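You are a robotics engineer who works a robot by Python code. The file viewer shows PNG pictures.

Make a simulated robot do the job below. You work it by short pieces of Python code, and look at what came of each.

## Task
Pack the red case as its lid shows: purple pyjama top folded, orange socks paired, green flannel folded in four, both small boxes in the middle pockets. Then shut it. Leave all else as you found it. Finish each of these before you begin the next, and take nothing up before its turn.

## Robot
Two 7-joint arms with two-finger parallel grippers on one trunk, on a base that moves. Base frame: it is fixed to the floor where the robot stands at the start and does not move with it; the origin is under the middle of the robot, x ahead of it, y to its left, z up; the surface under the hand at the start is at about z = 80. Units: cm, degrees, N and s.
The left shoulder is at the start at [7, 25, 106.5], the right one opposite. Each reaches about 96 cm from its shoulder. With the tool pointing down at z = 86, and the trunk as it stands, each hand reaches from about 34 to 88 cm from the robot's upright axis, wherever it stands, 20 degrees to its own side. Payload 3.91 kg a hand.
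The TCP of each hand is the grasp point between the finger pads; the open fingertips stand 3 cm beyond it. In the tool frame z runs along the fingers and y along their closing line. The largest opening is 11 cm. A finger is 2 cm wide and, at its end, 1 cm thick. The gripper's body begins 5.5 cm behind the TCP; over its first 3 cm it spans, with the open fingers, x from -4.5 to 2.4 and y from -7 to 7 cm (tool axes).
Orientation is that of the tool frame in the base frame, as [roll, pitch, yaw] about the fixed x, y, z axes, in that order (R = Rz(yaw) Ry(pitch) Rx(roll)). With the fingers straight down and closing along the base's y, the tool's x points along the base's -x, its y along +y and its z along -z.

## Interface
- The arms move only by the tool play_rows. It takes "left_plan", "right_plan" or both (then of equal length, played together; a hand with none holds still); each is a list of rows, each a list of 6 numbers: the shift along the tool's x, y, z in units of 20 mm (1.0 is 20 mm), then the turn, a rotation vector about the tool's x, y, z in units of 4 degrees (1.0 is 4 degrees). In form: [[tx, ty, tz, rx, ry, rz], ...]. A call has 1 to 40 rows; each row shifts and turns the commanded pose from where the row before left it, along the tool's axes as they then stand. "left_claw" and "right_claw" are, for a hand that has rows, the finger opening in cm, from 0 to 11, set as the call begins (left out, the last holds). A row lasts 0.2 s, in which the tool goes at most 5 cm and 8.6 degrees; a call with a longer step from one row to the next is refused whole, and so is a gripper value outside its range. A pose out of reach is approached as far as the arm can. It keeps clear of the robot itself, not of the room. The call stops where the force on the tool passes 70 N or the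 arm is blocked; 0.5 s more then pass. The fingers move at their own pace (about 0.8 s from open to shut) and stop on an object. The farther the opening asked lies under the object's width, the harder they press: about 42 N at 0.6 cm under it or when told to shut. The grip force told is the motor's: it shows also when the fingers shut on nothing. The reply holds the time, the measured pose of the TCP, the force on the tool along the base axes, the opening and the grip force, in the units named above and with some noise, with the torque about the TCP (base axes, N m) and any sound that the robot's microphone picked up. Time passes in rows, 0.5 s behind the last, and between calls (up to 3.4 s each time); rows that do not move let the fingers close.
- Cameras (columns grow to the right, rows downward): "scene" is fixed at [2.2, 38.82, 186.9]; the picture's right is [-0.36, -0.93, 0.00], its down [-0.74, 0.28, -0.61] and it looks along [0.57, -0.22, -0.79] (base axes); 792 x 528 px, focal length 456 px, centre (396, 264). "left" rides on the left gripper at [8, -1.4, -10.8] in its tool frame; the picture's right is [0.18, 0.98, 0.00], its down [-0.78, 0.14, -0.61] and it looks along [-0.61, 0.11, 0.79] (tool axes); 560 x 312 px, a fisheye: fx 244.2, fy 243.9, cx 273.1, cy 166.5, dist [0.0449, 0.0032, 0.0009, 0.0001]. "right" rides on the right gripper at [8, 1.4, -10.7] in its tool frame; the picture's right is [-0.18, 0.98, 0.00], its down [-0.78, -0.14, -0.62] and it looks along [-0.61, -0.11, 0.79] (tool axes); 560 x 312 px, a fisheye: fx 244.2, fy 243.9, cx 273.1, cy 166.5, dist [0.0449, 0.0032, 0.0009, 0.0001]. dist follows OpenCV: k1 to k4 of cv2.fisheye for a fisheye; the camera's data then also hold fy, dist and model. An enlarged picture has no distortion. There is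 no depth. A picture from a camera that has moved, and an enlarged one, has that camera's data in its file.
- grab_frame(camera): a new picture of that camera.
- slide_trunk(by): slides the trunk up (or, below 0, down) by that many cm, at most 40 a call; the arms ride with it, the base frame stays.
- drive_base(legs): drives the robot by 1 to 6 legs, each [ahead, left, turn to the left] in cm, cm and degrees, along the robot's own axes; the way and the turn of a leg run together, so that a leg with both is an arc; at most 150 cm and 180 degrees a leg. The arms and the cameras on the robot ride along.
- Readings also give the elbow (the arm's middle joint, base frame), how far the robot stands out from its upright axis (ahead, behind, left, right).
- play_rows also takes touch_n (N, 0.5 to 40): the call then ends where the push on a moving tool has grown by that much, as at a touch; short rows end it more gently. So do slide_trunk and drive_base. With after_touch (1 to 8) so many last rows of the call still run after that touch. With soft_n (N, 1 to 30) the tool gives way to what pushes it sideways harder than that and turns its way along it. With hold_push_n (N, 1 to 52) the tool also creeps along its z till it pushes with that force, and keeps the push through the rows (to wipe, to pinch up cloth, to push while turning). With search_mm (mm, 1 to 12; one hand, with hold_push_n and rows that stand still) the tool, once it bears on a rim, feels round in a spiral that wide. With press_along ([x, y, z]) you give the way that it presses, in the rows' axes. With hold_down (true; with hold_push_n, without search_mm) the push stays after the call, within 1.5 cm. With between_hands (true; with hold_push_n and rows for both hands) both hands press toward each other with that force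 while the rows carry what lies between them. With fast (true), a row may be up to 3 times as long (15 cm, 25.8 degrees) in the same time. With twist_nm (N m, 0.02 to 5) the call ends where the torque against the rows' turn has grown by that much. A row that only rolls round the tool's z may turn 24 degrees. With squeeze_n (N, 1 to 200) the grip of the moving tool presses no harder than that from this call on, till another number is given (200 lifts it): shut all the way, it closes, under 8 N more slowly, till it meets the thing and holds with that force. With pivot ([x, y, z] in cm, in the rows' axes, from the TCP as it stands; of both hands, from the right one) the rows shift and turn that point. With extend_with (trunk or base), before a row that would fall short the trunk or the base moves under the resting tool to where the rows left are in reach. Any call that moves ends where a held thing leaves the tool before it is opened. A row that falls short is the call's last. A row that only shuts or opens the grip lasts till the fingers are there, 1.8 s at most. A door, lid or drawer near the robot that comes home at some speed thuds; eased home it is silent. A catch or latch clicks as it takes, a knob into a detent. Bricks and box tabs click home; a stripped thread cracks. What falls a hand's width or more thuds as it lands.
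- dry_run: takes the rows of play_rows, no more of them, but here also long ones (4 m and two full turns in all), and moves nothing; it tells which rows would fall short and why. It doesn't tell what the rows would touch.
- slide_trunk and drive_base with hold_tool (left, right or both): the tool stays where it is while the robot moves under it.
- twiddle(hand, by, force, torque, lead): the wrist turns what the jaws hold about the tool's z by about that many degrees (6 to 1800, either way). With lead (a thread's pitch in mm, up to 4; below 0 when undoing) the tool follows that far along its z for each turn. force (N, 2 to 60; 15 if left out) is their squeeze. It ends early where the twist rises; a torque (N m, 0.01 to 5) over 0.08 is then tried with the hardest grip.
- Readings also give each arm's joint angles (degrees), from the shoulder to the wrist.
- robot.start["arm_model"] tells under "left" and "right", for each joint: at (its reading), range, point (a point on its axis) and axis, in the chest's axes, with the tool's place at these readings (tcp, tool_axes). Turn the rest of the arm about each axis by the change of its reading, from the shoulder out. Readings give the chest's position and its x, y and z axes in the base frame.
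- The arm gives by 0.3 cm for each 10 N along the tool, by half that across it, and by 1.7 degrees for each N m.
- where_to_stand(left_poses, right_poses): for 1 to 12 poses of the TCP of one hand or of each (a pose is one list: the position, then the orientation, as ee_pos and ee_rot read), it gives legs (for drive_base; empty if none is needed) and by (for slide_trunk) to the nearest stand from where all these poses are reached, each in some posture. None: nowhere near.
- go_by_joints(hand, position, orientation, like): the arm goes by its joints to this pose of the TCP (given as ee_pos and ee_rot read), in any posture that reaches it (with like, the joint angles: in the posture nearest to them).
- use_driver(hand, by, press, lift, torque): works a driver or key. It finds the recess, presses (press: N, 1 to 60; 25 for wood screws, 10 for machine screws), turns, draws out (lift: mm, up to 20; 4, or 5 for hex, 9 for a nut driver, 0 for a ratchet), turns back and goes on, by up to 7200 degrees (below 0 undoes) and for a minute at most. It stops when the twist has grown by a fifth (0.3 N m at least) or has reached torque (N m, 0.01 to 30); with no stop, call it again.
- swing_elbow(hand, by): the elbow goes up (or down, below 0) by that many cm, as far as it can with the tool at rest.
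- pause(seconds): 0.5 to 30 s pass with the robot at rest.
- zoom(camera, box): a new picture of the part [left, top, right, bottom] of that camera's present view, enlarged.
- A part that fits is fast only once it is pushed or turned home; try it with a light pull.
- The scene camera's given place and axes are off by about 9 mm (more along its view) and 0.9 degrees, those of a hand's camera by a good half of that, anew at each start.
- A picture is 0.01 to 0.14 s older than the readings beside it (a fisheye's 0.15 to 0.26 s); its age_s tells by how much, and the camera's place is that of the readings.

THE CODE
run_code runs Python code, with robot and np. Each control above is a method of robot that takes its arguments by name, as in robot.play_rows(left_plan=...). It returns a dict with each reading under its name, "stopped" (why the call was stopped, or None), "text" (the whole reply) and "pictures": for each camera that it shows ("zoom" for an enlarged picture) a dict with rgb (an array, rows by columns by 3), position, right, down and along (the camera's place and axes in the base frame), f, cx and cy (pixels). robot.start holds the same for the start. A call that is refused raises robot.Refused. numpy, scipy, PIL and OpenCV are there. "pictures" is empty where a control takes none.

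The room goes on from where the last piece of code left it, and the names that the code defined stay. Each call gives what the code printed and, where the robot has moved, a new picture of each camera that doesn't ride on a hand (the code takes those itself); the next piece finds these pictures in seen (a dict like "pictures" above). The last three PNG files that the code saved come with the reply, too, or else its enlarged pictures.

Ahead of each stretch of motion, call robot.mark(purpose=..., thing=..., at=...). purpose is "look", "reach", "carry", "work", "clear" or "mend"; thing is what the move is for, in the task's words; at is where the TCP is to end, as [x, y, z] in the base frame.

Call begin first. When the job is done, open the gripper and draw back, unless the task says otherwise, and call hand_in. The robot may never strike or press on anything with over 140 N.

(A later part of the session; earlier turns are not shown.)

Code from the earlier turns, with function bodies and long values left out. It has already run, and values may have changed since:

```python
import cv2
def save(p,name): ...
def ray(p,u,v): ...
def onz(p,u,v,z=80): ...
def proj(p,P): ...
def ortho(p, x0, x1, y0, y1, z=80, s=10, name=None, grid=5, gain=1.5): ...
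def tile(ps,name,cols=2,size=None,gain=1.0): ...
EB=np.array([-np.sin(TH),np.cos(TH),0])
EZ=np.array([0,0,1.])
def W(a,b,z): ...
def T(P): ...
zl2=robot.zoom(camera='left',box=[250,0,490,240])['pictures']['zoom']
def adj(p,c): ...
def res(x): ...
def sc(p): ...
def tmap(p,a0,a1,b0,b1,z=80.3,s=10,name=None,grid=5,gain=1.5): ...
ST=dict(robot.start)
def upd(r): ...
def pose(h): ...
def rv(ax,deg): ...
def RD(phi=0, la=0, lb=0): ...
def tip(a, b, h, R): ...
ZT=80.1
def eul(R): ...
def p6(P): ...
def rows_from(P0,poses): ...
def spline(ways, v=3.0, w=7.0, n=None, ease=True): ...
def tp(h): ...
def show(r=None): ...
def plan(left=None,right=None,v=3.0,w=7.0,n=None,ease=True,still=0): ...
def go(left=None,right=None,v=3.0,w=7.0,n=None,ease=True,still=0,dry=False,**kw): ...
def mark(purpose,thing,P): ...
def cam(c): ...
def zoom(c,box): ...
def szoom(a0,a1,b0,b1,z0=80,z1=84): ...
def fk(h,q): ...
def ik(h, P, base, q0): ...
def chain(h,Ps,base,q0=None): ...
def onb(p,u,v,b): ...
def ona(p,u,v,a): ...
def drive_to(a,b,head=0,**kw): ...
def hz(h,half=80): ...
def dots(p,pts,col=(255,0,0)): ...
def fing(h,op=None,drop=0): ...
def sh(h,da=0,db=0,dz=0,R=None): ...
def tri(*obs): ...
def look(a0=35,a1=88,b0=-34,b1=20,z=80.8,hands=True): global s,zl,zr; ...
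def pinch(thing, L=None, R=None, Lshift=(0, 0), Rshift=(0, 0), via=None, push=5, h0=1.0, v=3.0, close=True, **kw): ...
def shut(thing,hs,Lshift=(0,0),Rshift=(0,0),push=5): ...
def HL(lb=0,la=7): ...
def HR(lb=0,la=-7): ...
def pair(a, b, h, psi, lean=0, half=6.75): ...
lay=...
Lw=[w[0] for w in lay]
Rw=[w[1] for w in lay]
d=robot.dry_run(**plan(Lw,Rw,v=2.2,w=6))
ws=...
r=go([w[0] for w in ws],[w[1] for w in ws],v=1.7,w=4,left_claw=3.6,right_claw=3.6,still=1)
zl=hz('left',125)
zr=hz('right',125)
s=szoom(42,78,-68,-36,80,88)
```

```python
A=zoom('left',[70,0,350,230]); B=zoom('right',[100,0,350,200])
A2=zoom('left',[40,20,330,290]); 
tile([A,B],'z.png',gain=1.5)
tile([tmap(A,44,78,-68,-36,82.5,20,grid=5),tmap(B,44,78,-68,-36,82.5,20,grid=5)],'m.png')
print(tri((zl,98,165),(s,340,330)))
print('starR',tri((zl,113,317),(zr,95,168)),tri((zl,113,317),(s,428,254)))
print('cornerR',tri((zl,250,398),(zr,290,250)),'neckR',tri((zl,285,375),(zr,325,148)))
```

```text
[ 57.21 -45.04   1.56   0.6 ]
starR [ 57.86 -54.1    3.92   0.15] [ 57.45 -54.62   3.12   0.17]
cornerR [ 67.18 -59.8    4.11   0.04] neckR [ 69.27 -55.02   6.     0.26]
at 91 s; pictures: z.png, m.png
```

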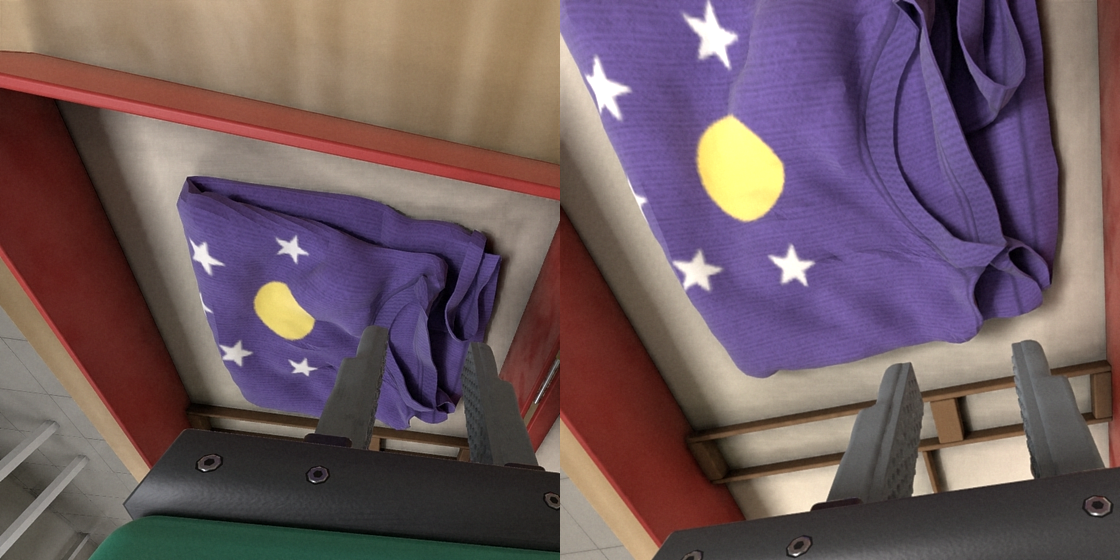

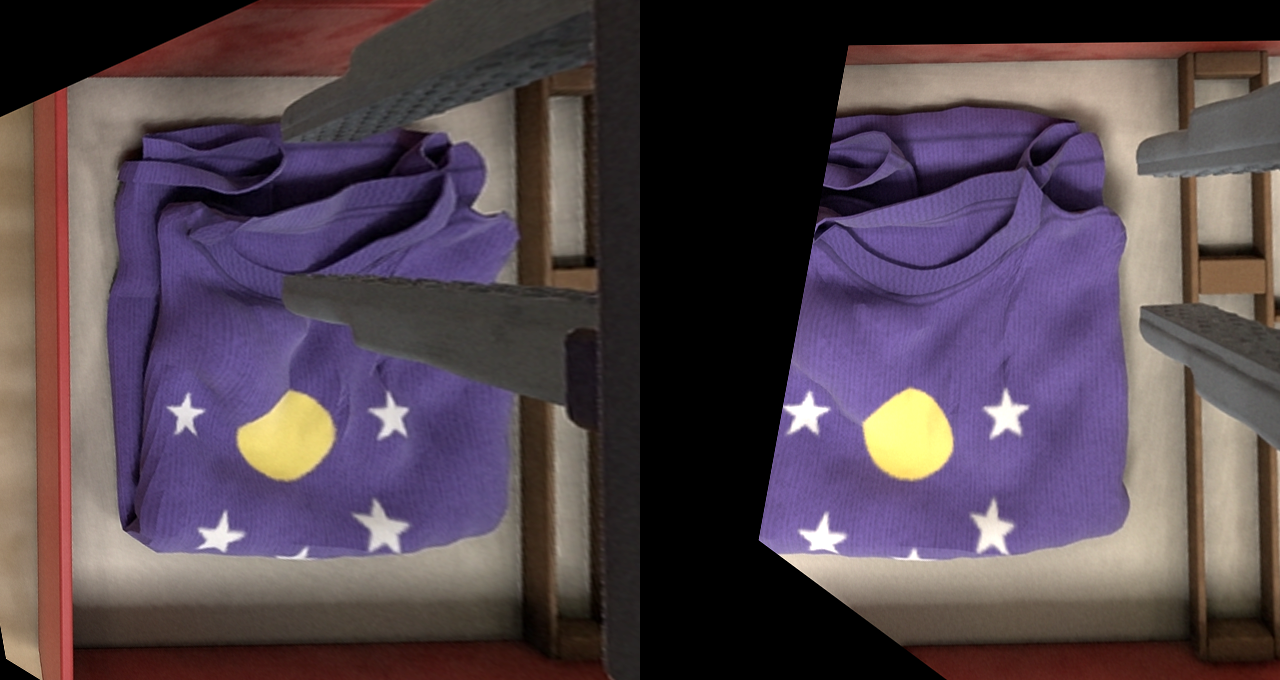

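```python
A3=zoom('left',[215,55,320,190]); B3=zoom('right',[200,0,330,130])
tile([A3,B3],'z.png',gain=1.7)
def sweep(A,B,a0,a1,b0,b1,hs=np.arange(0,7.1,.2),s=10,win=11):
    cs=[]
    for h in hs:
        ia=tmap(A,a0,a1,b0,b1,ZT+h,s,grid=0,gain=1).astype(np.float32).mean(2); ib=tmap(B,a0,a1,b0,b1,ZT+h,s,grid=0,gain=1).astype(np.float32).mean(2)
        f=lambda x:cv2.GaussianBlur(x,(0,0),win/2.)
        ia=cv2.GaussianBlur(ia,(0,0),.8);ib=cv2.GaussianBlur(ib,(0,0),.8)
        da=ia-f(ia); db=ib-f(ib); cs.append(f(da*db)/np.sqrt(f(da*da)*f(db*db)+1e-1))
    cs=np.array(cs); return hs[cs.argmax(0)],cs.max(0)
H,C=sweep(A,B,48,76,-64,-40)
np.set_printoptions(precision=1); print('b',np.arange(-40,-64,-1.5))
for i in range(5,280,15): print('%.1f'%(76-i/10),' '.join('%4.1f'%H[i,j] if C[i,j]>.6 else '   .' for j in range(0,240,15)))
np.set_printoptions(precision=2)
```

```text
b [-40.  -41.5 -43.  -44.5 -46.  -47.5 -49.  -50.5 -52.  -53.5 -55.  -56.5 -58.  -59.5 -61.  -62.5]
75.5    .    .    .    .    .    .  3.4    .    .    .    .    .    .    .    .    .
74.0    .    .    .    .    .    .    .    .    .    .    .    .    .    .    .    .
72.5    .    .    .    .    .    .    .    .    .    .    .    .    .    .    .  0.8
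71.0    .    .    .    .    .    .    .    .    .    .    .    .  6.6    .    .    .
69.5    .    .    .    .  2.0    .  5.0    .  6.0    .    .    .    .  6.8    .    .
68.0    .    .    .    .    .    .  7.0  6.4  5.8    .    .    .    .  5.8  1.8  5.0
66.5    .    .    .    .    .    .    .    .  3.8    .  5.6    .    .  5.8    .  5.0
65.0    .    .    .  2.0  3.2  2.8  2.4    .  4.0  4.0    .    .    .    .    .  0.8
63.5    .    .    .  2.4  2.8  2.8  2.4    .    .    .    .    .    .    .    .    .
62.0    .    .    .    .    .  3.0  3.2  3.4    .    .    .    .    .    .    .    .
60.5    .    .  2.4  2.4    .    .    .  3.6  3.4    .    .    .    .    .    .    .
59.0    .    .  2.6  3.6  3.6  4.6  4.4  3.4  3.8  3.8  3.8  3.6    .    .    .  3.8
57.5    .    .    .  3.8  3.4    .  4.4  3.8  3.8  4.2  3.8  3.8    .  5.8    .    .
56.0    .    .    .    .  3.4  3.2  3.2  3.4  3.6  4.2  4.0  3.8    .  5.8    .  4.8
54.5    .    .    .    .  4.8  3.2  3.2  3.4  3.4  3.8  3.8    .    .  5.8    .  4.8
53.0    .    .    .  4.6  4.8  4.8  4.4  4.2  3.8  4.0  4.4  4.2  3.8  6.4    .  4.8
51.5    .    .    .    .  4.4  4.6  4.2  4.2  4.2  4.4  4.4  4.0  3.8  3.4  5.0  4.8
50.0    .    .    .    .    .  3.6  4.0  4.2  5.6  4.4  7.0  3.6  3.4  3.0  2.0  4.8
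48.5    .    .    .  2.0  1.6  2.2  3.2  3.4  5.2  5.2  3.0  2.8  3.0  2.8  1.2  0.8
at 91 s; pictures: z.png
```

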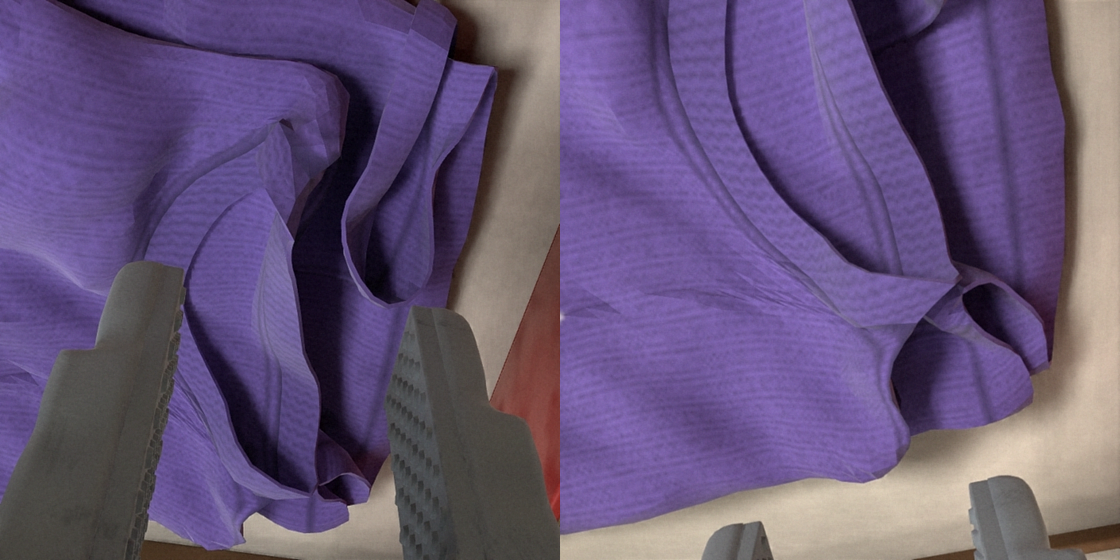

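```python
B4=zoom('right',[170,0,400,180]); tile([A3,B4],'z.png',gain=1.6)
print('R neck',tri((A3,312,495),(B3,955-560,281)),'R corner',tri((A3,237,547),(B3,880-560,480)),'hem loop',tri((A3,393,305),(B,995-560,122)))
print('L neck',tri((A3,283,122),(B,907-560,0)), 'collar back',tri((A3,293,237),(B,945-560,100)))
```

```text
R neck [ 69.17 -55.03   5.79   0.23] R corner [ 66.94 -59.85   4.02   0.21] hem loop [ 69.99 -49.76   3.16   0.26]
L neck [ 66.45 -45.04   3.26   0.12] collar back [ 67.32 -48.48   2.53   0.18]
at 91 s; pictures: z.png
```

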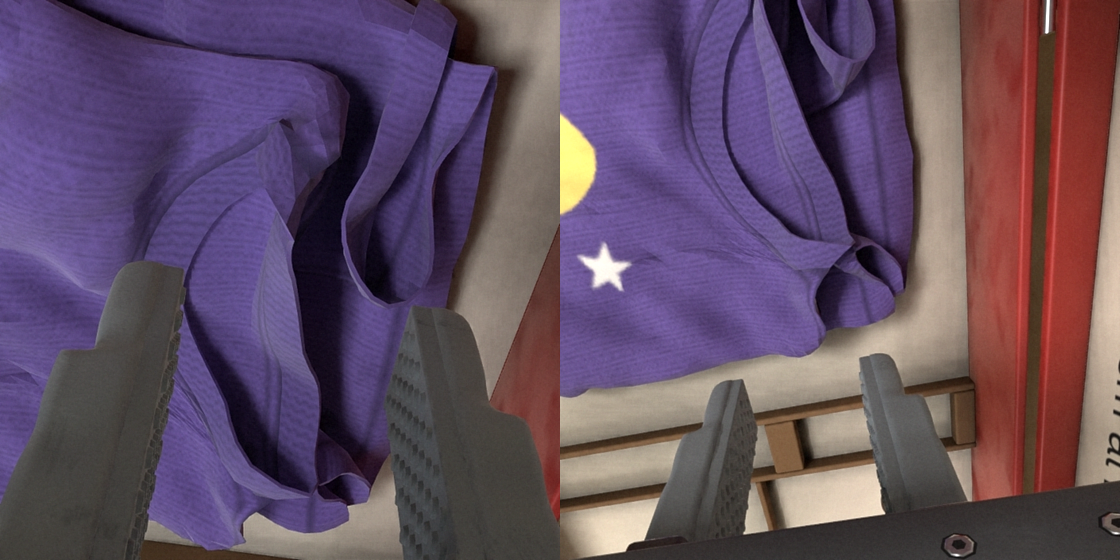

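```python
PL=RD(-90,0,11); PR=RD(-90,0,-13)
Lw=[tip(64.8,-45.2,5,PL),tip(65.2,-45.2,2.2,PL),tip(67.8,-45.2,1.8,PL)]; Rw=[tip(65,-56.4,6.5,PR),tip(66,-56.2,3.9,PR),tip(69.0,-56.0,2.8,PR)]
d=robot.dry_run(**plan(Lw,Rw,v=1.6,w=4)); print(d['text'])
if 'every row' in d['text']:
    mark('work','purple pyjama top',Lw[-1])
    r=go(Lw,Rw,v=1.6,w=4,left_claw=0.0,right_claw=0.0)
    r=upd(robot.play_rows(left_plan=[[0.]*6]*6,right_plan=[[0.]*6]*6,hold_push_n=4)); show(r)
    mark('clear','purple pyjama top',tip(66,-44,13,RD(-90)))
    r=go([sh('left',0,.5,4),tip(66,-44,13,RD(-90,0,5))],[sh('right',0,-.5,4),tip(66,-59,13,RD(-90,0,-8))],v=2.8,left_claw=5,right_claw=5,still=1) if False else go([sh('left',0,.5,4),tip(66,-44,13,RD(-90,0,5))],[sh('right',0,-.5,4),tip(66,-59,13,RD(-90,0,-8))],v=2.8,still=1)
    A=zoom('left',[70,0,350,230]); B=zoom('right',[100,0,400,200]); tile([A,B],'z.png',gain=1.5)
    tile([tmap(A,44,78,-68,-36,82.5,20,grid=5),tmap(B,44,78,-68,-36,82.5,20,grid=5)],'m.png')
```

```text
every row is in reach
left tip(a,b,h) [ 67.83 -45.16   1.86] F [-0.44 -0.06  0.4 ] open 0.0 grip 32.2 q [ 80.  26. -97.  85.  87. -68. -31.]
right tip(a,b,h) [ 69.06 -55.98   2.84] F [-0.32  0.32 -0.1 ] open 0.0 grip 32.7 q [  71.   24.  -82.   81. -100.   77.  -34.]
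left tip(a,b,h) [ 67.81 -45.24   1.41] F [-0.85  1.24  3.1 ] open 0.0 grip 32.6 q [ 80.  26. -98.  85.  87. -68. -31.]
right tip(a,b,h) [ 69.05 -55.78   1.93] F [0. 0. 1.] open 0.0 grip 32.6 q [  70.   23.  -82.   81. -100.   76.  -35.]
left tip(a,b,h) [ 66.   -43.95  12.98] F [-0.32  0.   -0.4 ] open 0.0 grip 32.4 q [ 90.  28. -95.  93.  92. -80. -25.]
right tip(a,b,h) [ 65.88 -59.    13.  ] F [ 0.28 -0.1   0.  ] open 0.0 grip 32.5 q [ 79.  28. -80.  93. -96.  88. -27.]
at 97 s; pictures: scene, z.png, m.png
```

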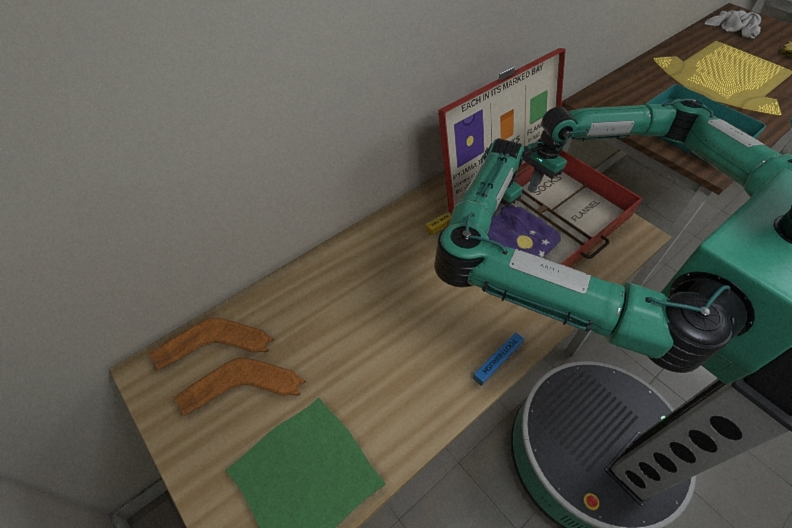

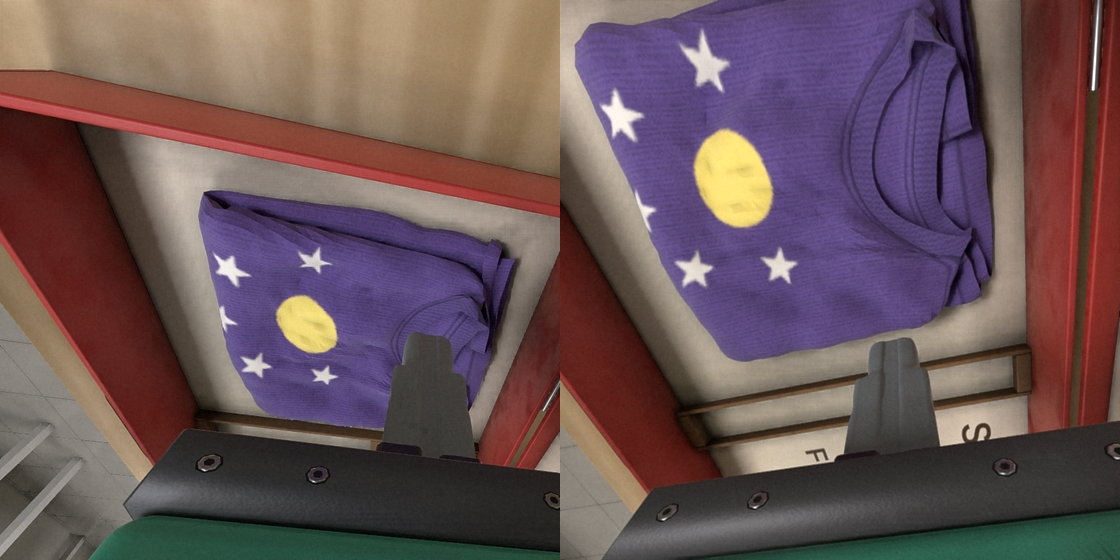

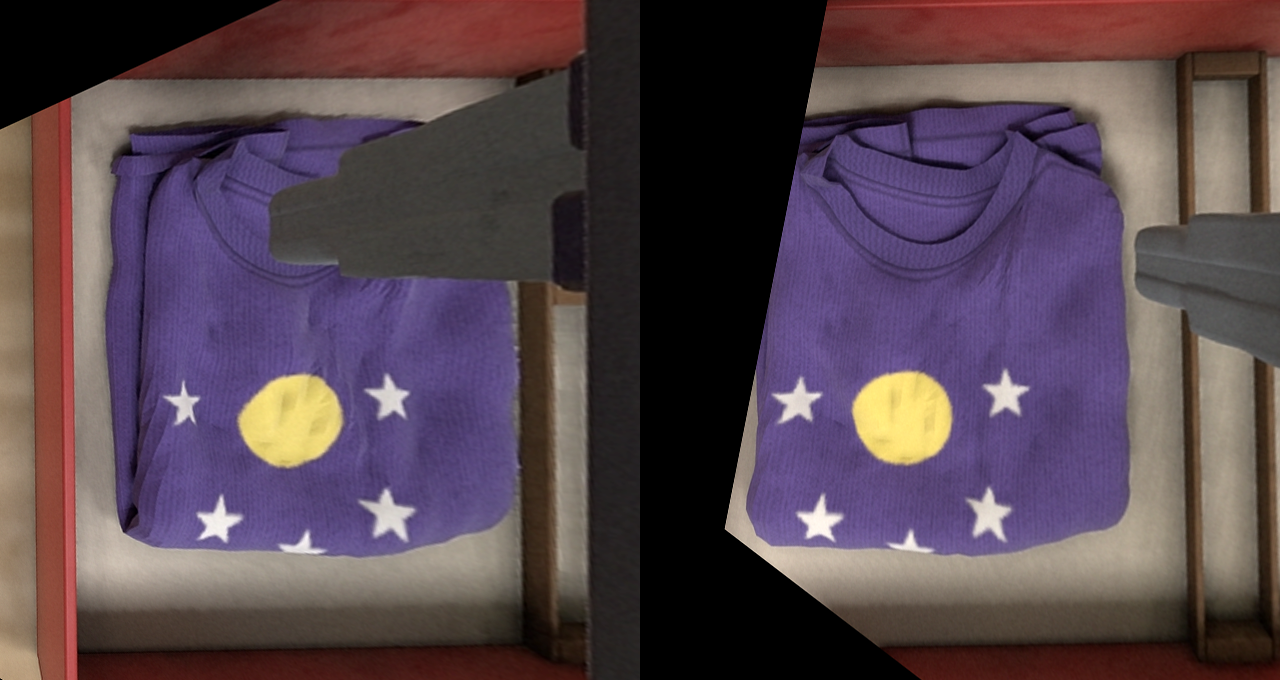

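```python
SK=szoom(58,98,20,55,80,82); tmap(SK,56,100,18,58,80.6,22,'mS.png',gain=1.8)
SF=szoom(31,60,20,52,80,81); tmap(SF,28,62,18,54,80.2,22,'mF.png',gain=1.8)
s=szoom(40,80,-90,-34,80,90); tile([s],'s.png',cols=1,gain=1.6)
```

```text
at 97 s; pictures: mS.png, mF.png, s.png
```

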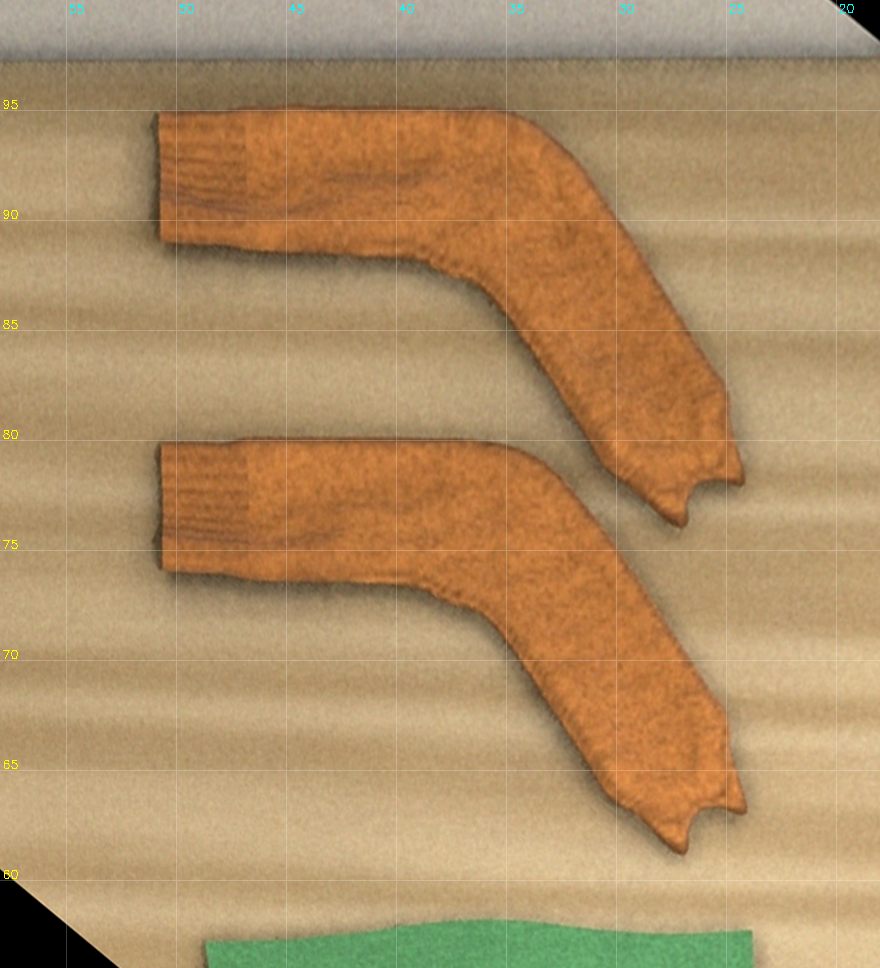

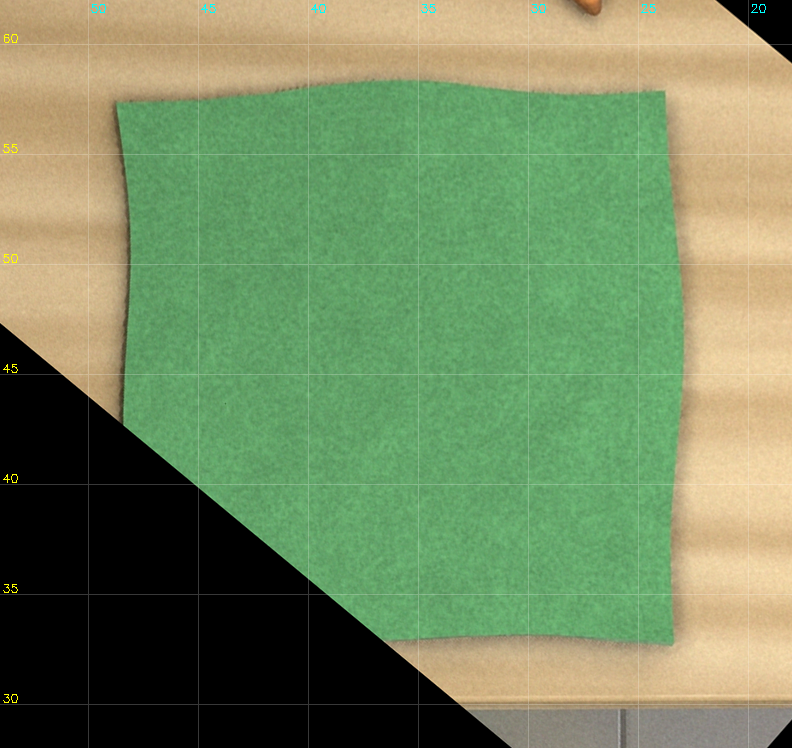

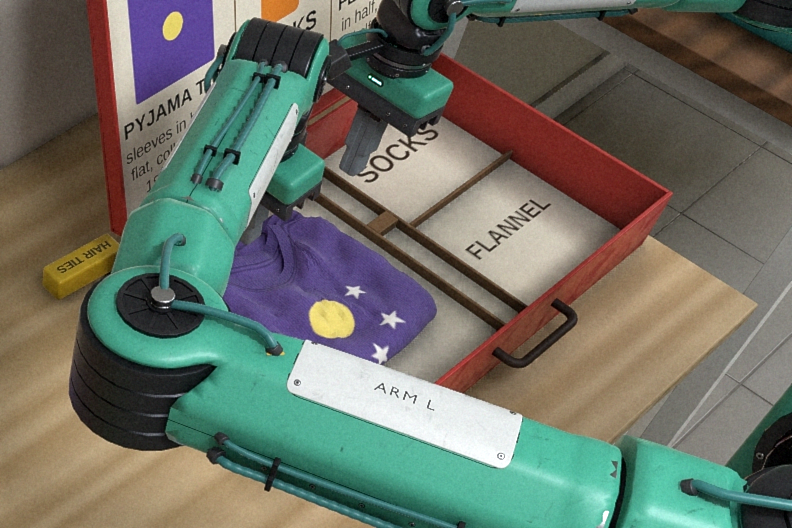

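```python
for aa in (98,100,102): print(aa,T(ona(zl2,470,398,aa)),T(ona(zl2,560,447,aa)))
zw=sc(zoom('scene',[0,380,220,528])); tile([zw],'s.png',cols=1,gain=2.5)
# sock outline (near sock), table axes
px=[(161,443),(250,440),(480,441),(525,452),(560,475),(620,550),(727,712),(735,770),(746,812),(712,806),(694,820),(684,854),(640,815),(607,792),(560,722),(505,632),(480,610),(420,586),(250,581),(163,569)]
SO=np.array([(100-v/22,58-u/22) for u,v in px])
m=np.zeros((800,800),np.uint8); cv2.fillPoly(m,[np.int32((SO-[55,18])*20)],1)
ii,jj=np.nonzero(m[::6,::6]); PT=np.c_[jj*6/20+55,ii*6/20+18]
toe=(PT-[76.5,35])@np.array([-.83,-.56])>13.3; cuff=PT[:,1]>47
def fold2(P,p0,n,r):
    # n: unit normal toward the flap; line at p0 is where the bend starts; r: loop radius
    d=(P-p0)@n; x=np.where(d<0,d,np.where(d<np.pi*r,r*np.sin(np.clip(d,0,None)/r),np.pi*r-d))
    return P+np.outer(x-d,n),d
def un(deg): return np.array([np.cos(np.radians(deg)),np.sin(np.radians(deg))])
from scipy.spatial import cKDTree
best=[]
for s1 in np.arange(0,7,1.):
  for k1 in range(214,256,5):
    P1,d1=fold2(PT,np.array([76.5,35])+s1*un(214),un(k1),.8)
    for b2 in np.arange(37,43,.5):
      for k2 in range(70,101,5):
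        P2,d2=fold2(P1,np.array([76.8,b2]),un(k2),1.2)
        (c,(w,h),an)=cv2.minAreaRect(P2.astype(np.float32))
        top=cKDTree(P2[(d2>1.9)&(d1<0)]); bot=cKDTree(P2[(d2<1.9)&(d1<0)])
        ct=(top.query(P2[toe])[0]<.35).mean(); cb=(bot.query(P2[toe])[0]<.35).mean(); cc=(bot.query(P2[cuff])[0]<.35).mean()
        hull=cv2.convexHull(P2.astype(np.float32))[:,0]; dia=np.linalg.norm(hull[:,None]-hull[None],axis=2).max()
        best.append((max(w,h),min(w,h),dia,ct,cb,cc,s1,k1,b2,k2,d2[toe].max()))
best=np.array(best); ok=best[(best[:,3]>.97)&(best[:,4]>.97)]
for s1 in range(7):
    o=ok[ok[:,6]==s1]
    if len(o): print(o[np.argsort(o[:,2])[:2]])
```

```text
98 [98.   95.4  53.96] [98.   97.04 66.58]
100 [100.    98.22  51.86] [100.    99.94  64.99]
102 [102.   101.05  49.77] [102.   102.83  63.41]
[[  8.92   8.61  10.1    1.     0.99   0.77   0.   239.    40.5   95.     9.63]
 [  9.42   8.61  10.49   1.     1.     0.87   0.   239.    41.    95.     9.13]]
[[  9.41   8.2   10.37   1.     0.99   0.77   2.   234.    39.5   85.     7.23]
 [  9.72   8.51  10.46   1.     1.     0.94   2.   234.    40.    90.     6.85]]
[[ 10.52   8.24  10.62   1.     1.     0.93   3.   229.    39.5   85.     5.38]
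 [ 10.04   8.28  10.77   1.     1.     0.75   3.   229.    39.    85.     5.88]]
[[ 10.73   8.81  11.03   1.     0.99   0.88   4.   229.    39.    80.     4.16]
 [ 10.01   9.66  11.14   1.     1.     0.62   4.   224.    38.5   90.     4.19]]
[[ 11.4    8.4   11.52   1.     0.99   0.89   5.   224.    38.5   80.     2.67]
 [ 10.38   9.91  11.61   0.99   0.99   0.49   5.   224.    38.    90.     3.32]]
[[ 10.66  10.55  12.06   0.99   1.     0.52   6.   219.    37.5   85.     1.55]
 [ 12.13   8.39  12.14   1.     1.     0.87   6.   219.    38.    80.     0.99]]
at 97 s; pictures: s.png
```

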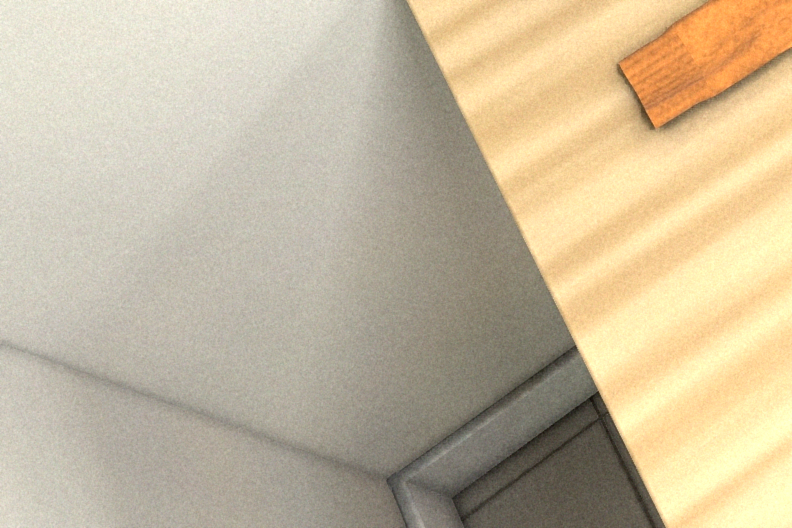

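```python
print(T(onz(zw,453,497,0)),T(onz(zw,590,400,0)),T(onz(zw,462,527,0)))
for aa in (98,100,102): print(aa,T(ona(zw,389,480,aa)),T(ona(zw,0,341,aa)))
def elb(h,q,base):
    _,_,pts=fk(h,q); return T(rv(EZ,18.6+base[2])@pts[3]+W(base[0],base[1],base[3]))
base=(13,28,0,118.5)
for P in (tip(92,49.5,0,RD(0,-10,3)),tip(77,49.5,2,RD(0,-5,3)),tip(70,42,10,RD(0)),tip(56,47,0,RD(-90)),tip(35,47,0,RD(-90))):
    q=chain('left',[P],base); print('  elbow',elb('left',q,base))
for P in (tip(79,26.7,0,RD(-56,0,0)),tip(64,26.7,0,RD(-56,0,0)),tip(75,43,2,RD(-10,0,15))):
    q=chain('right',[P],base); print('  elbow',elb('right',q,base))
print(ST['stands out'],T(ST['left_elbow']),T(ST['right_elbow']))
```

```text
[96.89 93.1   0.  ] [96.68 78.86  0.  ] [93.67 93.37  0.  ]
98 [98.   94.37  9.66] [98.   94.11 64.68]
100 [100.    95.76   5.42] [100.    95.5   61.76]
102 [102.    97.15   1.19] [102.    96.89  58.84]
left [91.48 49.66 83.05] [ 79.  24. -96.  54.  85. -65.  31.] err 0.00
  elbow [ 56.41  67.22 111.17]
left [76.74 49.66 85.08] [ 79.  40. -96.  90.  80. -72.  51.] err 0.00
  elbow [ 50.9   77.39 112.56]
left [70.  42.  93.1] [ 88.  36. -98. 101.  87. -82.  66.] err 0.00
  elbow [ 53.36  74.68 117.38]
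left [56.  47.  83.1] [  79.   48. -106.  123.   70.  -74.  -11.] err 0.00
  elbow [ 47.33  81.41 112.77]
left [35.  47.  83.1] [  90.   34. -138.  142.   54.  -62.   26.] err 5.14
  elbow [ 53.68  74.16 117.28]
right [79.  26.7 83.1] [  74.   12.  -90.   68. -103.   82.  -66.] err 0.00
  elbow [ 57.84  -3.15 107.94]
right [64.  26.7 83.1] [  72.   21.  -93.   99. -108.   84.  -44.] err 0.00
  elbow [ 56.01  -9.18 106.79]
right [75.   43.78 85.  ] [  77.  -19.  -97.   42. -103.   93. -108.] err 0.00
  elbow [ 56.07  17.59 110.26]
[67.0, 29.0, 50.0, 50.0] [ 48.13  -9.33 118.39] [ 46.42 -93.81 112.01]
at 97 s; pictures: none, as the robot has not moved
```

```python
def RDl(phi,lean,la=0):
    # yaw phi; wrist leans by 'lean' along the closing line (+ = toward direction 90+phi), then by la toward +a
    return rv(EB,la)@rv(EZ,phi)@RD(0,0,lean)
CL=RDl(0,3,-7); TR=RDl(-56,-3)
mark('reach','orange socks',tip(92,49.8,0,CL))
r=drive_to(12.5,27); show(r); print(T(np.r_[ST['robot x, y, heading'][:2],0]),ST['robot x, y, heading'])
toe0=np.array([78.1,26.1])+.65*un(34)
Lw=[tip(86,47,9,RDl(-30,3,-7)),tip(91.9,49.8,3.5,CL)]; Rw=[tip(77,24.5,8,RDl(-66,-4)),tip(toe0[0],toe0[1],3.5,TR)]
d=robot.dry_run(**plan(Lw,Rw,v=3)); print(d['text'])
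if 'every row' in d['text']:
    r=go(Lw,Rw,v=3,left_claw=3.8,right_claw=4.4,squeeze_n=200,still=1)
    zl=hz('left'); zr=hz('right')
    tile([dots(zl,fing('left',drop=3.3)),dots(zr,fing('right',drop=3.3))],'z.png',gain=1.5)
```

```text
left tip(a,b,h) [74.63 32.37 12.96] F [-0.32 -0.32  0.3 ] open 0.0 grip 32.5 q [ 90.  28. -95.  92.  92. -80. -25.]
right tip(a,b,h) [74.35 17.36 12.99] F [0.1  0.28 0.4 ] open 0.0 grip 33.1 q [ 79.  28. -80.  93. -96.  88. -27.]
[13.02 26.29  0.  ] [3.95, 29.07, 17.5]
every row is in reach
left tip(a,b,h) [91.96 49.82  3.5 ] F [-0.16  0.16  0.3 ] open 3.81 grip 0.0 q [ 82.  29. -96.  58.  88. -70.  30.]
right tip(a,b,h) [78.67 26.5   3.54] F [0.   0.32 0.3 ] open 4.44 grip 0.1 q [  77.   11.  -89.   74. -104.   82.  -62.]
at 105 s; pictures: scene, z.png
```

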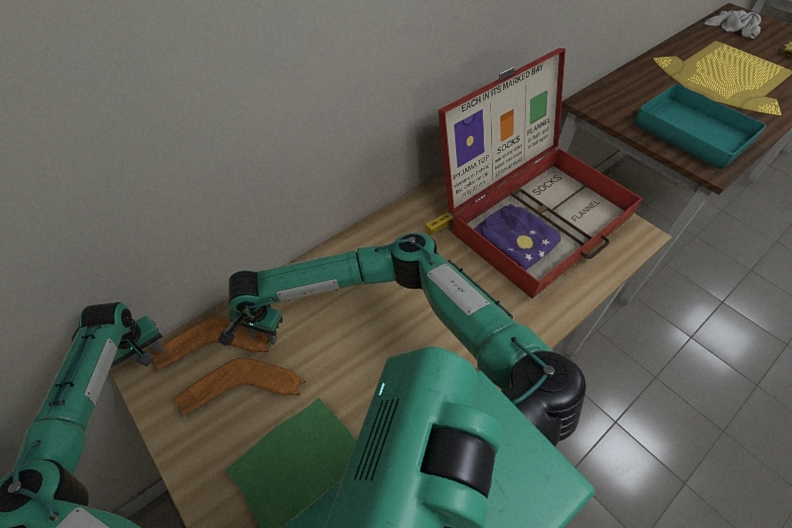

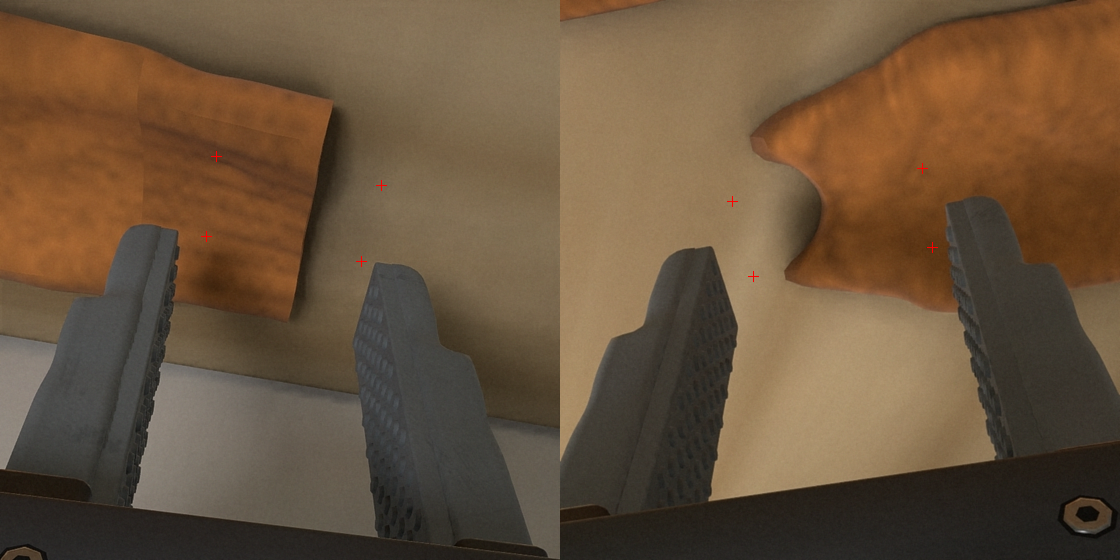

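```python
def shut2(thing,L=None,R=None,push=5,sq=7,n=4,still=3):
    tg={h:x for h,x in(('left',L),('right',R)) if x is not None}; h0=next(iter(tg)); mark('work',thing,sh(h0,*tg[h0]))
    return go(**{h:[sh(h,*x)] for h,x in tg.items()},n=n,still=still,hold_push_n=push,squeeze_n=sq,**{h+'_claw':0 for h in tg})
t1=toe0+1.0*un(34)
r=pinch('orange socks',L=(91.9,49.2,CL),R=(t1[0],t1[1],TR),h0=.8,close=False)
r=shut2('orange socks',L=(0,-1.2),R=tuple(1.3*un(34)))
zl=hz('left',110); zr=hz('right',110); tile([zl,zr],'z.png',gain=1.5)
s=szoom(58,98,20,55,80,82); tmap(s,56,100,18,58,80.6,18,'mS.png',gain=1.8)
```

```text
left tip(a,b,h) [91.86 49.2   0.82] F [-0.19  0.06  0.3 ] open 3.81 grip 0.1 q [ 80.  28. -96.  56.  87. -69.  31.]
right tip(a,b,h) [79.46 26.99  0.75] F [-0.13  0.25  0.4 ] open 4.44 grip 0.0 q [  75.    9.  -89.   69. -105.   80.  -64.]
left tip(a,b,h) [91.9  49.18  0.35] F [-1.64  0.13  5.1 ] open 3.81 grip 0.1 q [ 80.  27. -96.  55.  87. -68.  30.]
right tip(a,b,h) [79.53 27.    0.42] F [ 0.38 -0.44  7.  ] open 4.44 grip 0.0 q [  75.    9.  -90.   68. -105.   80.  -65.]
left tip(a,b,h) [91.95 47.82  0.36] F [-0.44 -0.69  5.3 ] open 0.37 grip 9.8 q [ 79.  26. -95.  55.  87. -68.  31.]
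right tip(a,b,h) [80.57 27.73  0.47] F [0.13 1.01 4.1 ] open 0.37 grip 7.4 q [  75.    7.  -89.   65. -105.   79.  -66.]
at 111 s; pictures: scene, z.png, mS.png
```

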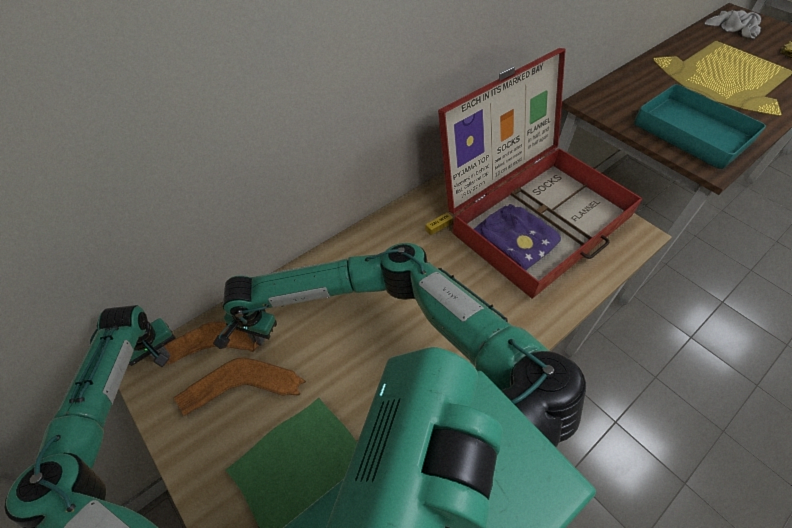

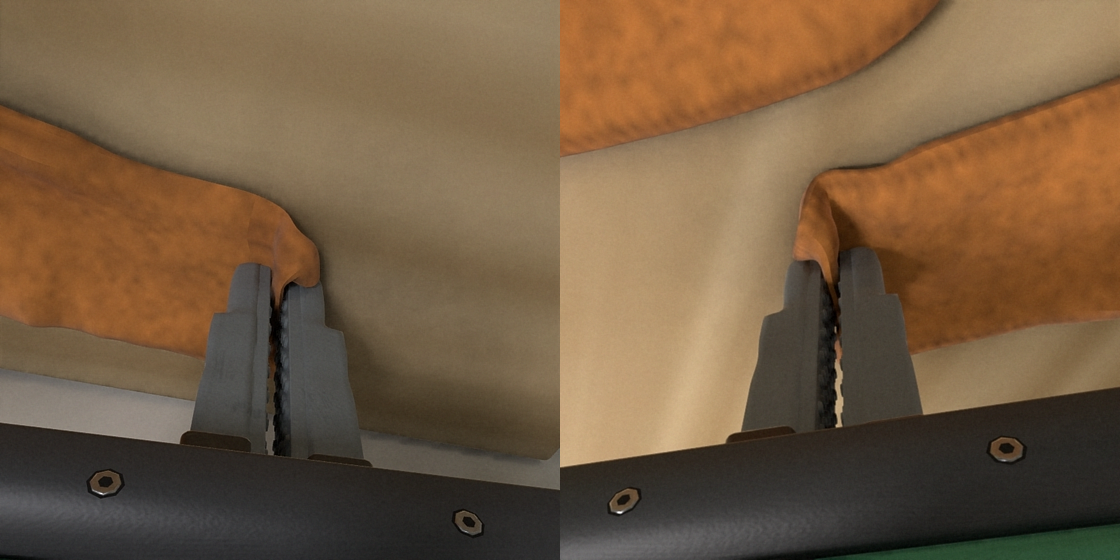

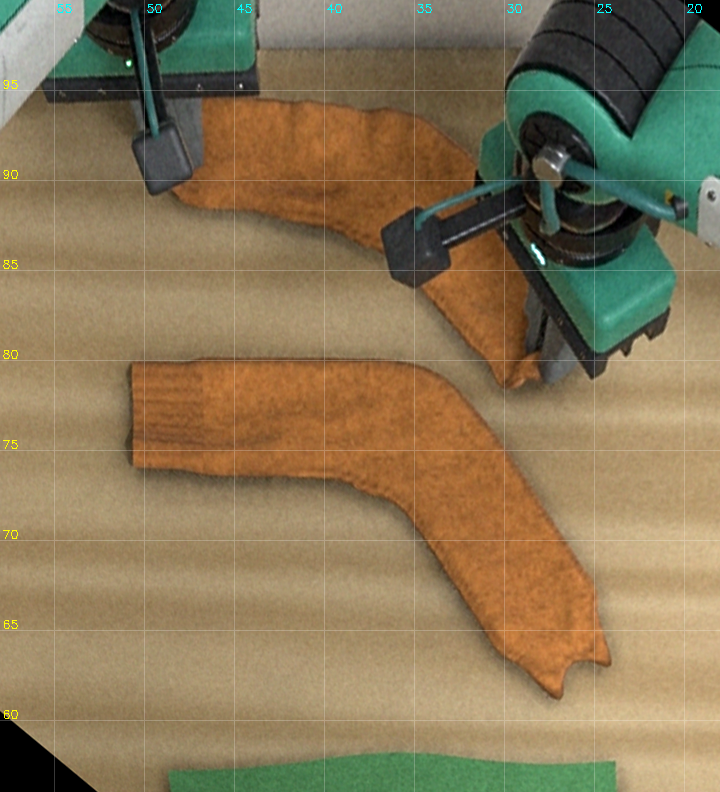

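```python
CL2=RDl(0,3,-4)
mark('carry','orange socks',tip(76.9,47.3,1.3,CL2))
r=go([tip(90.5,47.5,4.5,CL),tip(85.5,47.3,7,CL),tip(81.5,47.3,6.5,CL2)],[tip(79.4,27.9,4.5,TR),tip(74.6,28.05,7,TR),tip(70.6,28.05,6.5,TR)],v=2.2,still=1)
zl=hz('left',130); zr=hz('right',130); tile([zl,zr],'z.png',gain=1.5)
s=szoom(58,98,20,55,80,88); tile([s],'s.png',cols=1,gain=1.8)
```

```text
left tip(a,b,h) [81.46 47.44  6.27] F [-0.13 -0.06  0.1 ] open 0.37 grip 9.7 q [ 85.  39. -96.  84.  86. -75.  48.]
right tip(a,b,h) [70.66 28.01  6.34] F [ 0.09 -0.03  0.3 ] open 0.35 grip 7.1 q [  78.   14.  -89.   90. -104.   86.  -49.]
at 113 s; pictures: scene, z.png, s.png
```

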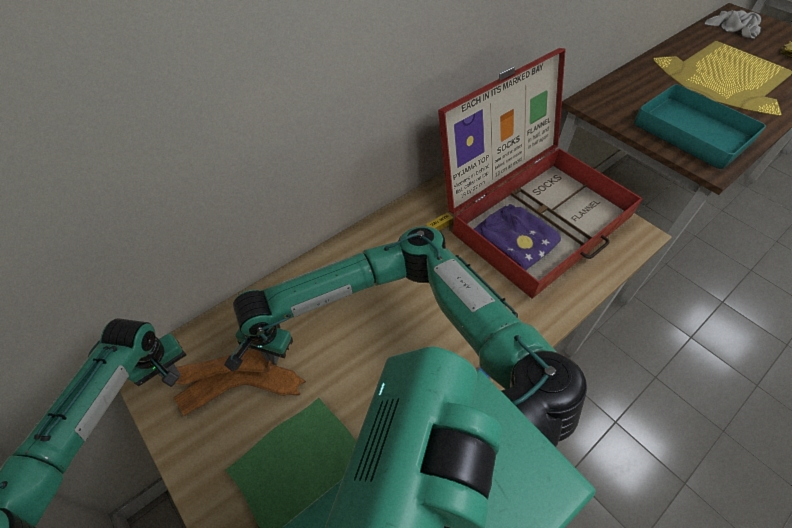

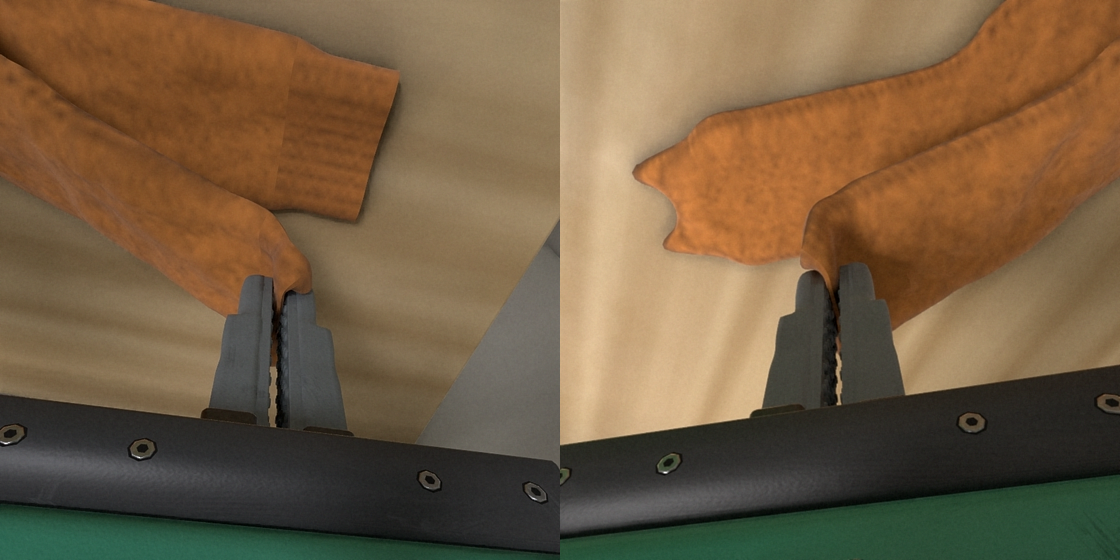

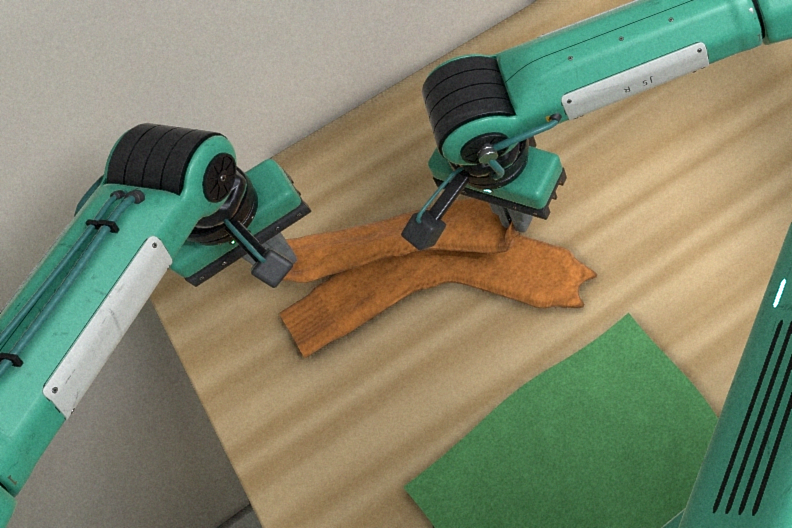

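```python
CL3=RDl(0,10,-2); TR3=RDl(-56,-10)
r=go([tip(78.3,47.3,4.5,CL2),tip(76.8,47.3,1.5,CL3)],[tip(67.4,28.05,4.5,TR),tip(65.9,28.05,1.6,TR3)],v=1.8,still=1)
zl=hz('left',130); zr=hz('right',130); tile([zl,zr],'z.png',gain=1.5)
s=szoom(58,98,20,55,80,82); tmap(s,56,90,18,58,80.9,20,'mS.png',gain=1.8)
```

```text
left tip(a,b,h) [76.87 47.34  1.49] F [-0.09  0.35  0.  ] open 0.37 grip 10.6 q [ 78.  44. -95.  90.  87. -68.  47.]
right tip(a,b,h) [65.86 28.16  1.57] F [-0.19  0.06  0.4 ] open 0.35 grip 7.2 q [  73.   18.  -92.  102. -115.   79.  -40.]
at 115 s; pictures: scene, z.png, mS.png
```

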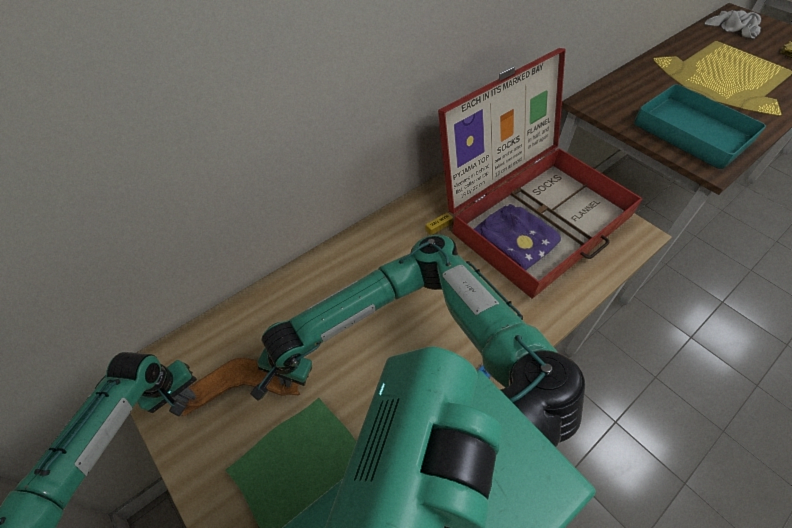

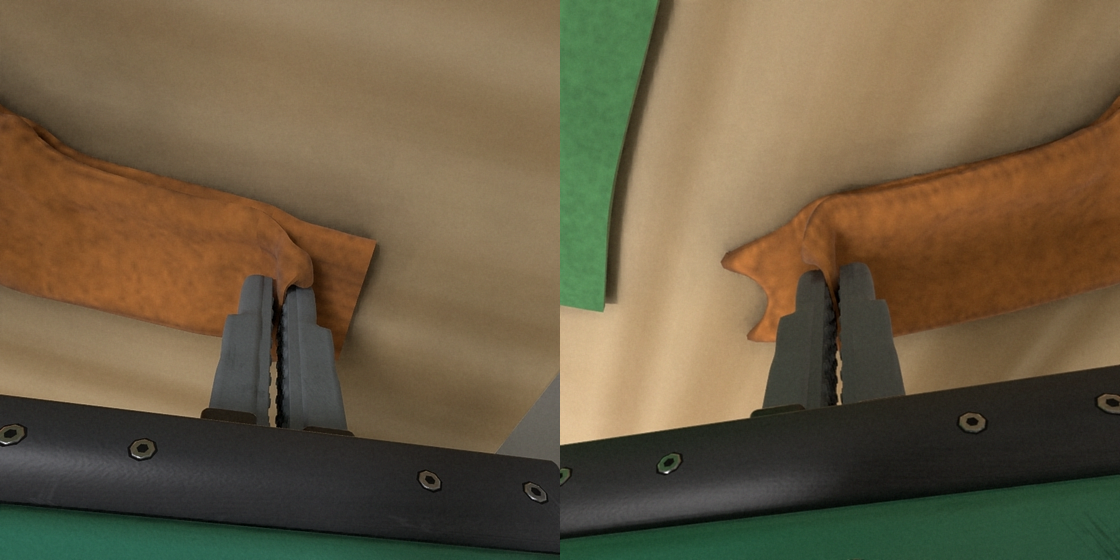

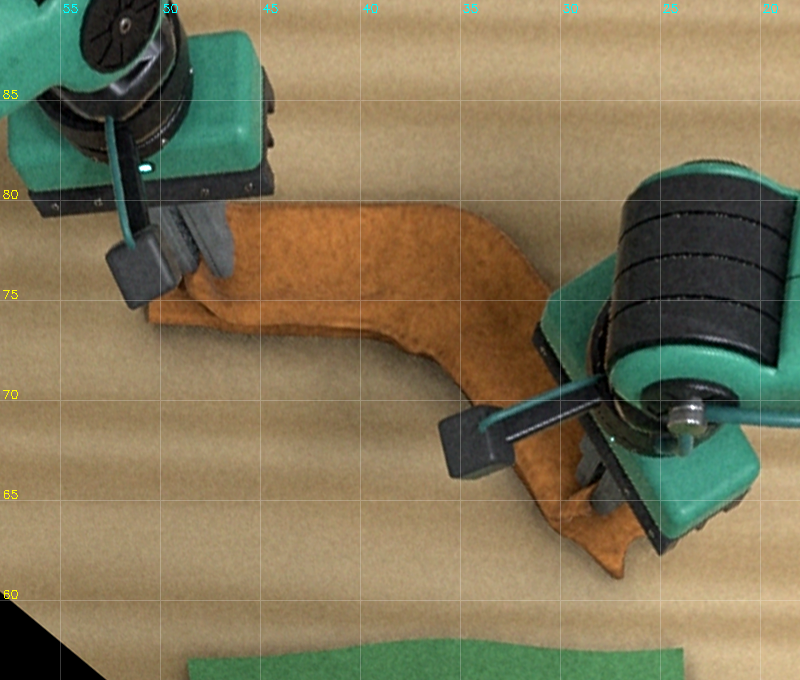

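```python
mark('clear','orange socks',tip(76,57,12,RD(0)))
u=un(34); p0=np.array([65.9,28.05])
r=go([tip(76.8,48.6,1.6,CL3),tip(76.8,50.8,3,CL3),tip(76,58,11,RDl(0,8))],[tip(*(p0-1.3*u),1.7,TR3),tip(*(p0-3*u),2.6,TR3),tip(*(p0-1.8*u),4,RDl(-56,-5))],v=2.2,left_claw=4.2,right_claw=4.6,squeeze_n=200,still=1)
zl=hz('left',130); zr=hz('right',100); tile([zl,dots(zr,fing('right',drop=3.7))],'z.png',gain=1.5)
s=szoom(58,98,20,55,80,82); tmap(s,56,90,18,58,80.9,20,'mS.png',gain=1.8)
```

```text
left tip(a,b,h) [75.96 57.93 11.03] F [0. 0. 0.] open 4.18 grip 0.0 q [ 88.  56. -94.  93.  95. -79.  38.]
right tip(a,b,h) [64.42 26.99  4.04] F [0.1  0.28 0.2 ] open 4.64 grip 0.0 q [  75.   19.  -91.  103. -109.   84.  -40.]
at 117 s; pictures: scene, z.png, mS.png
```

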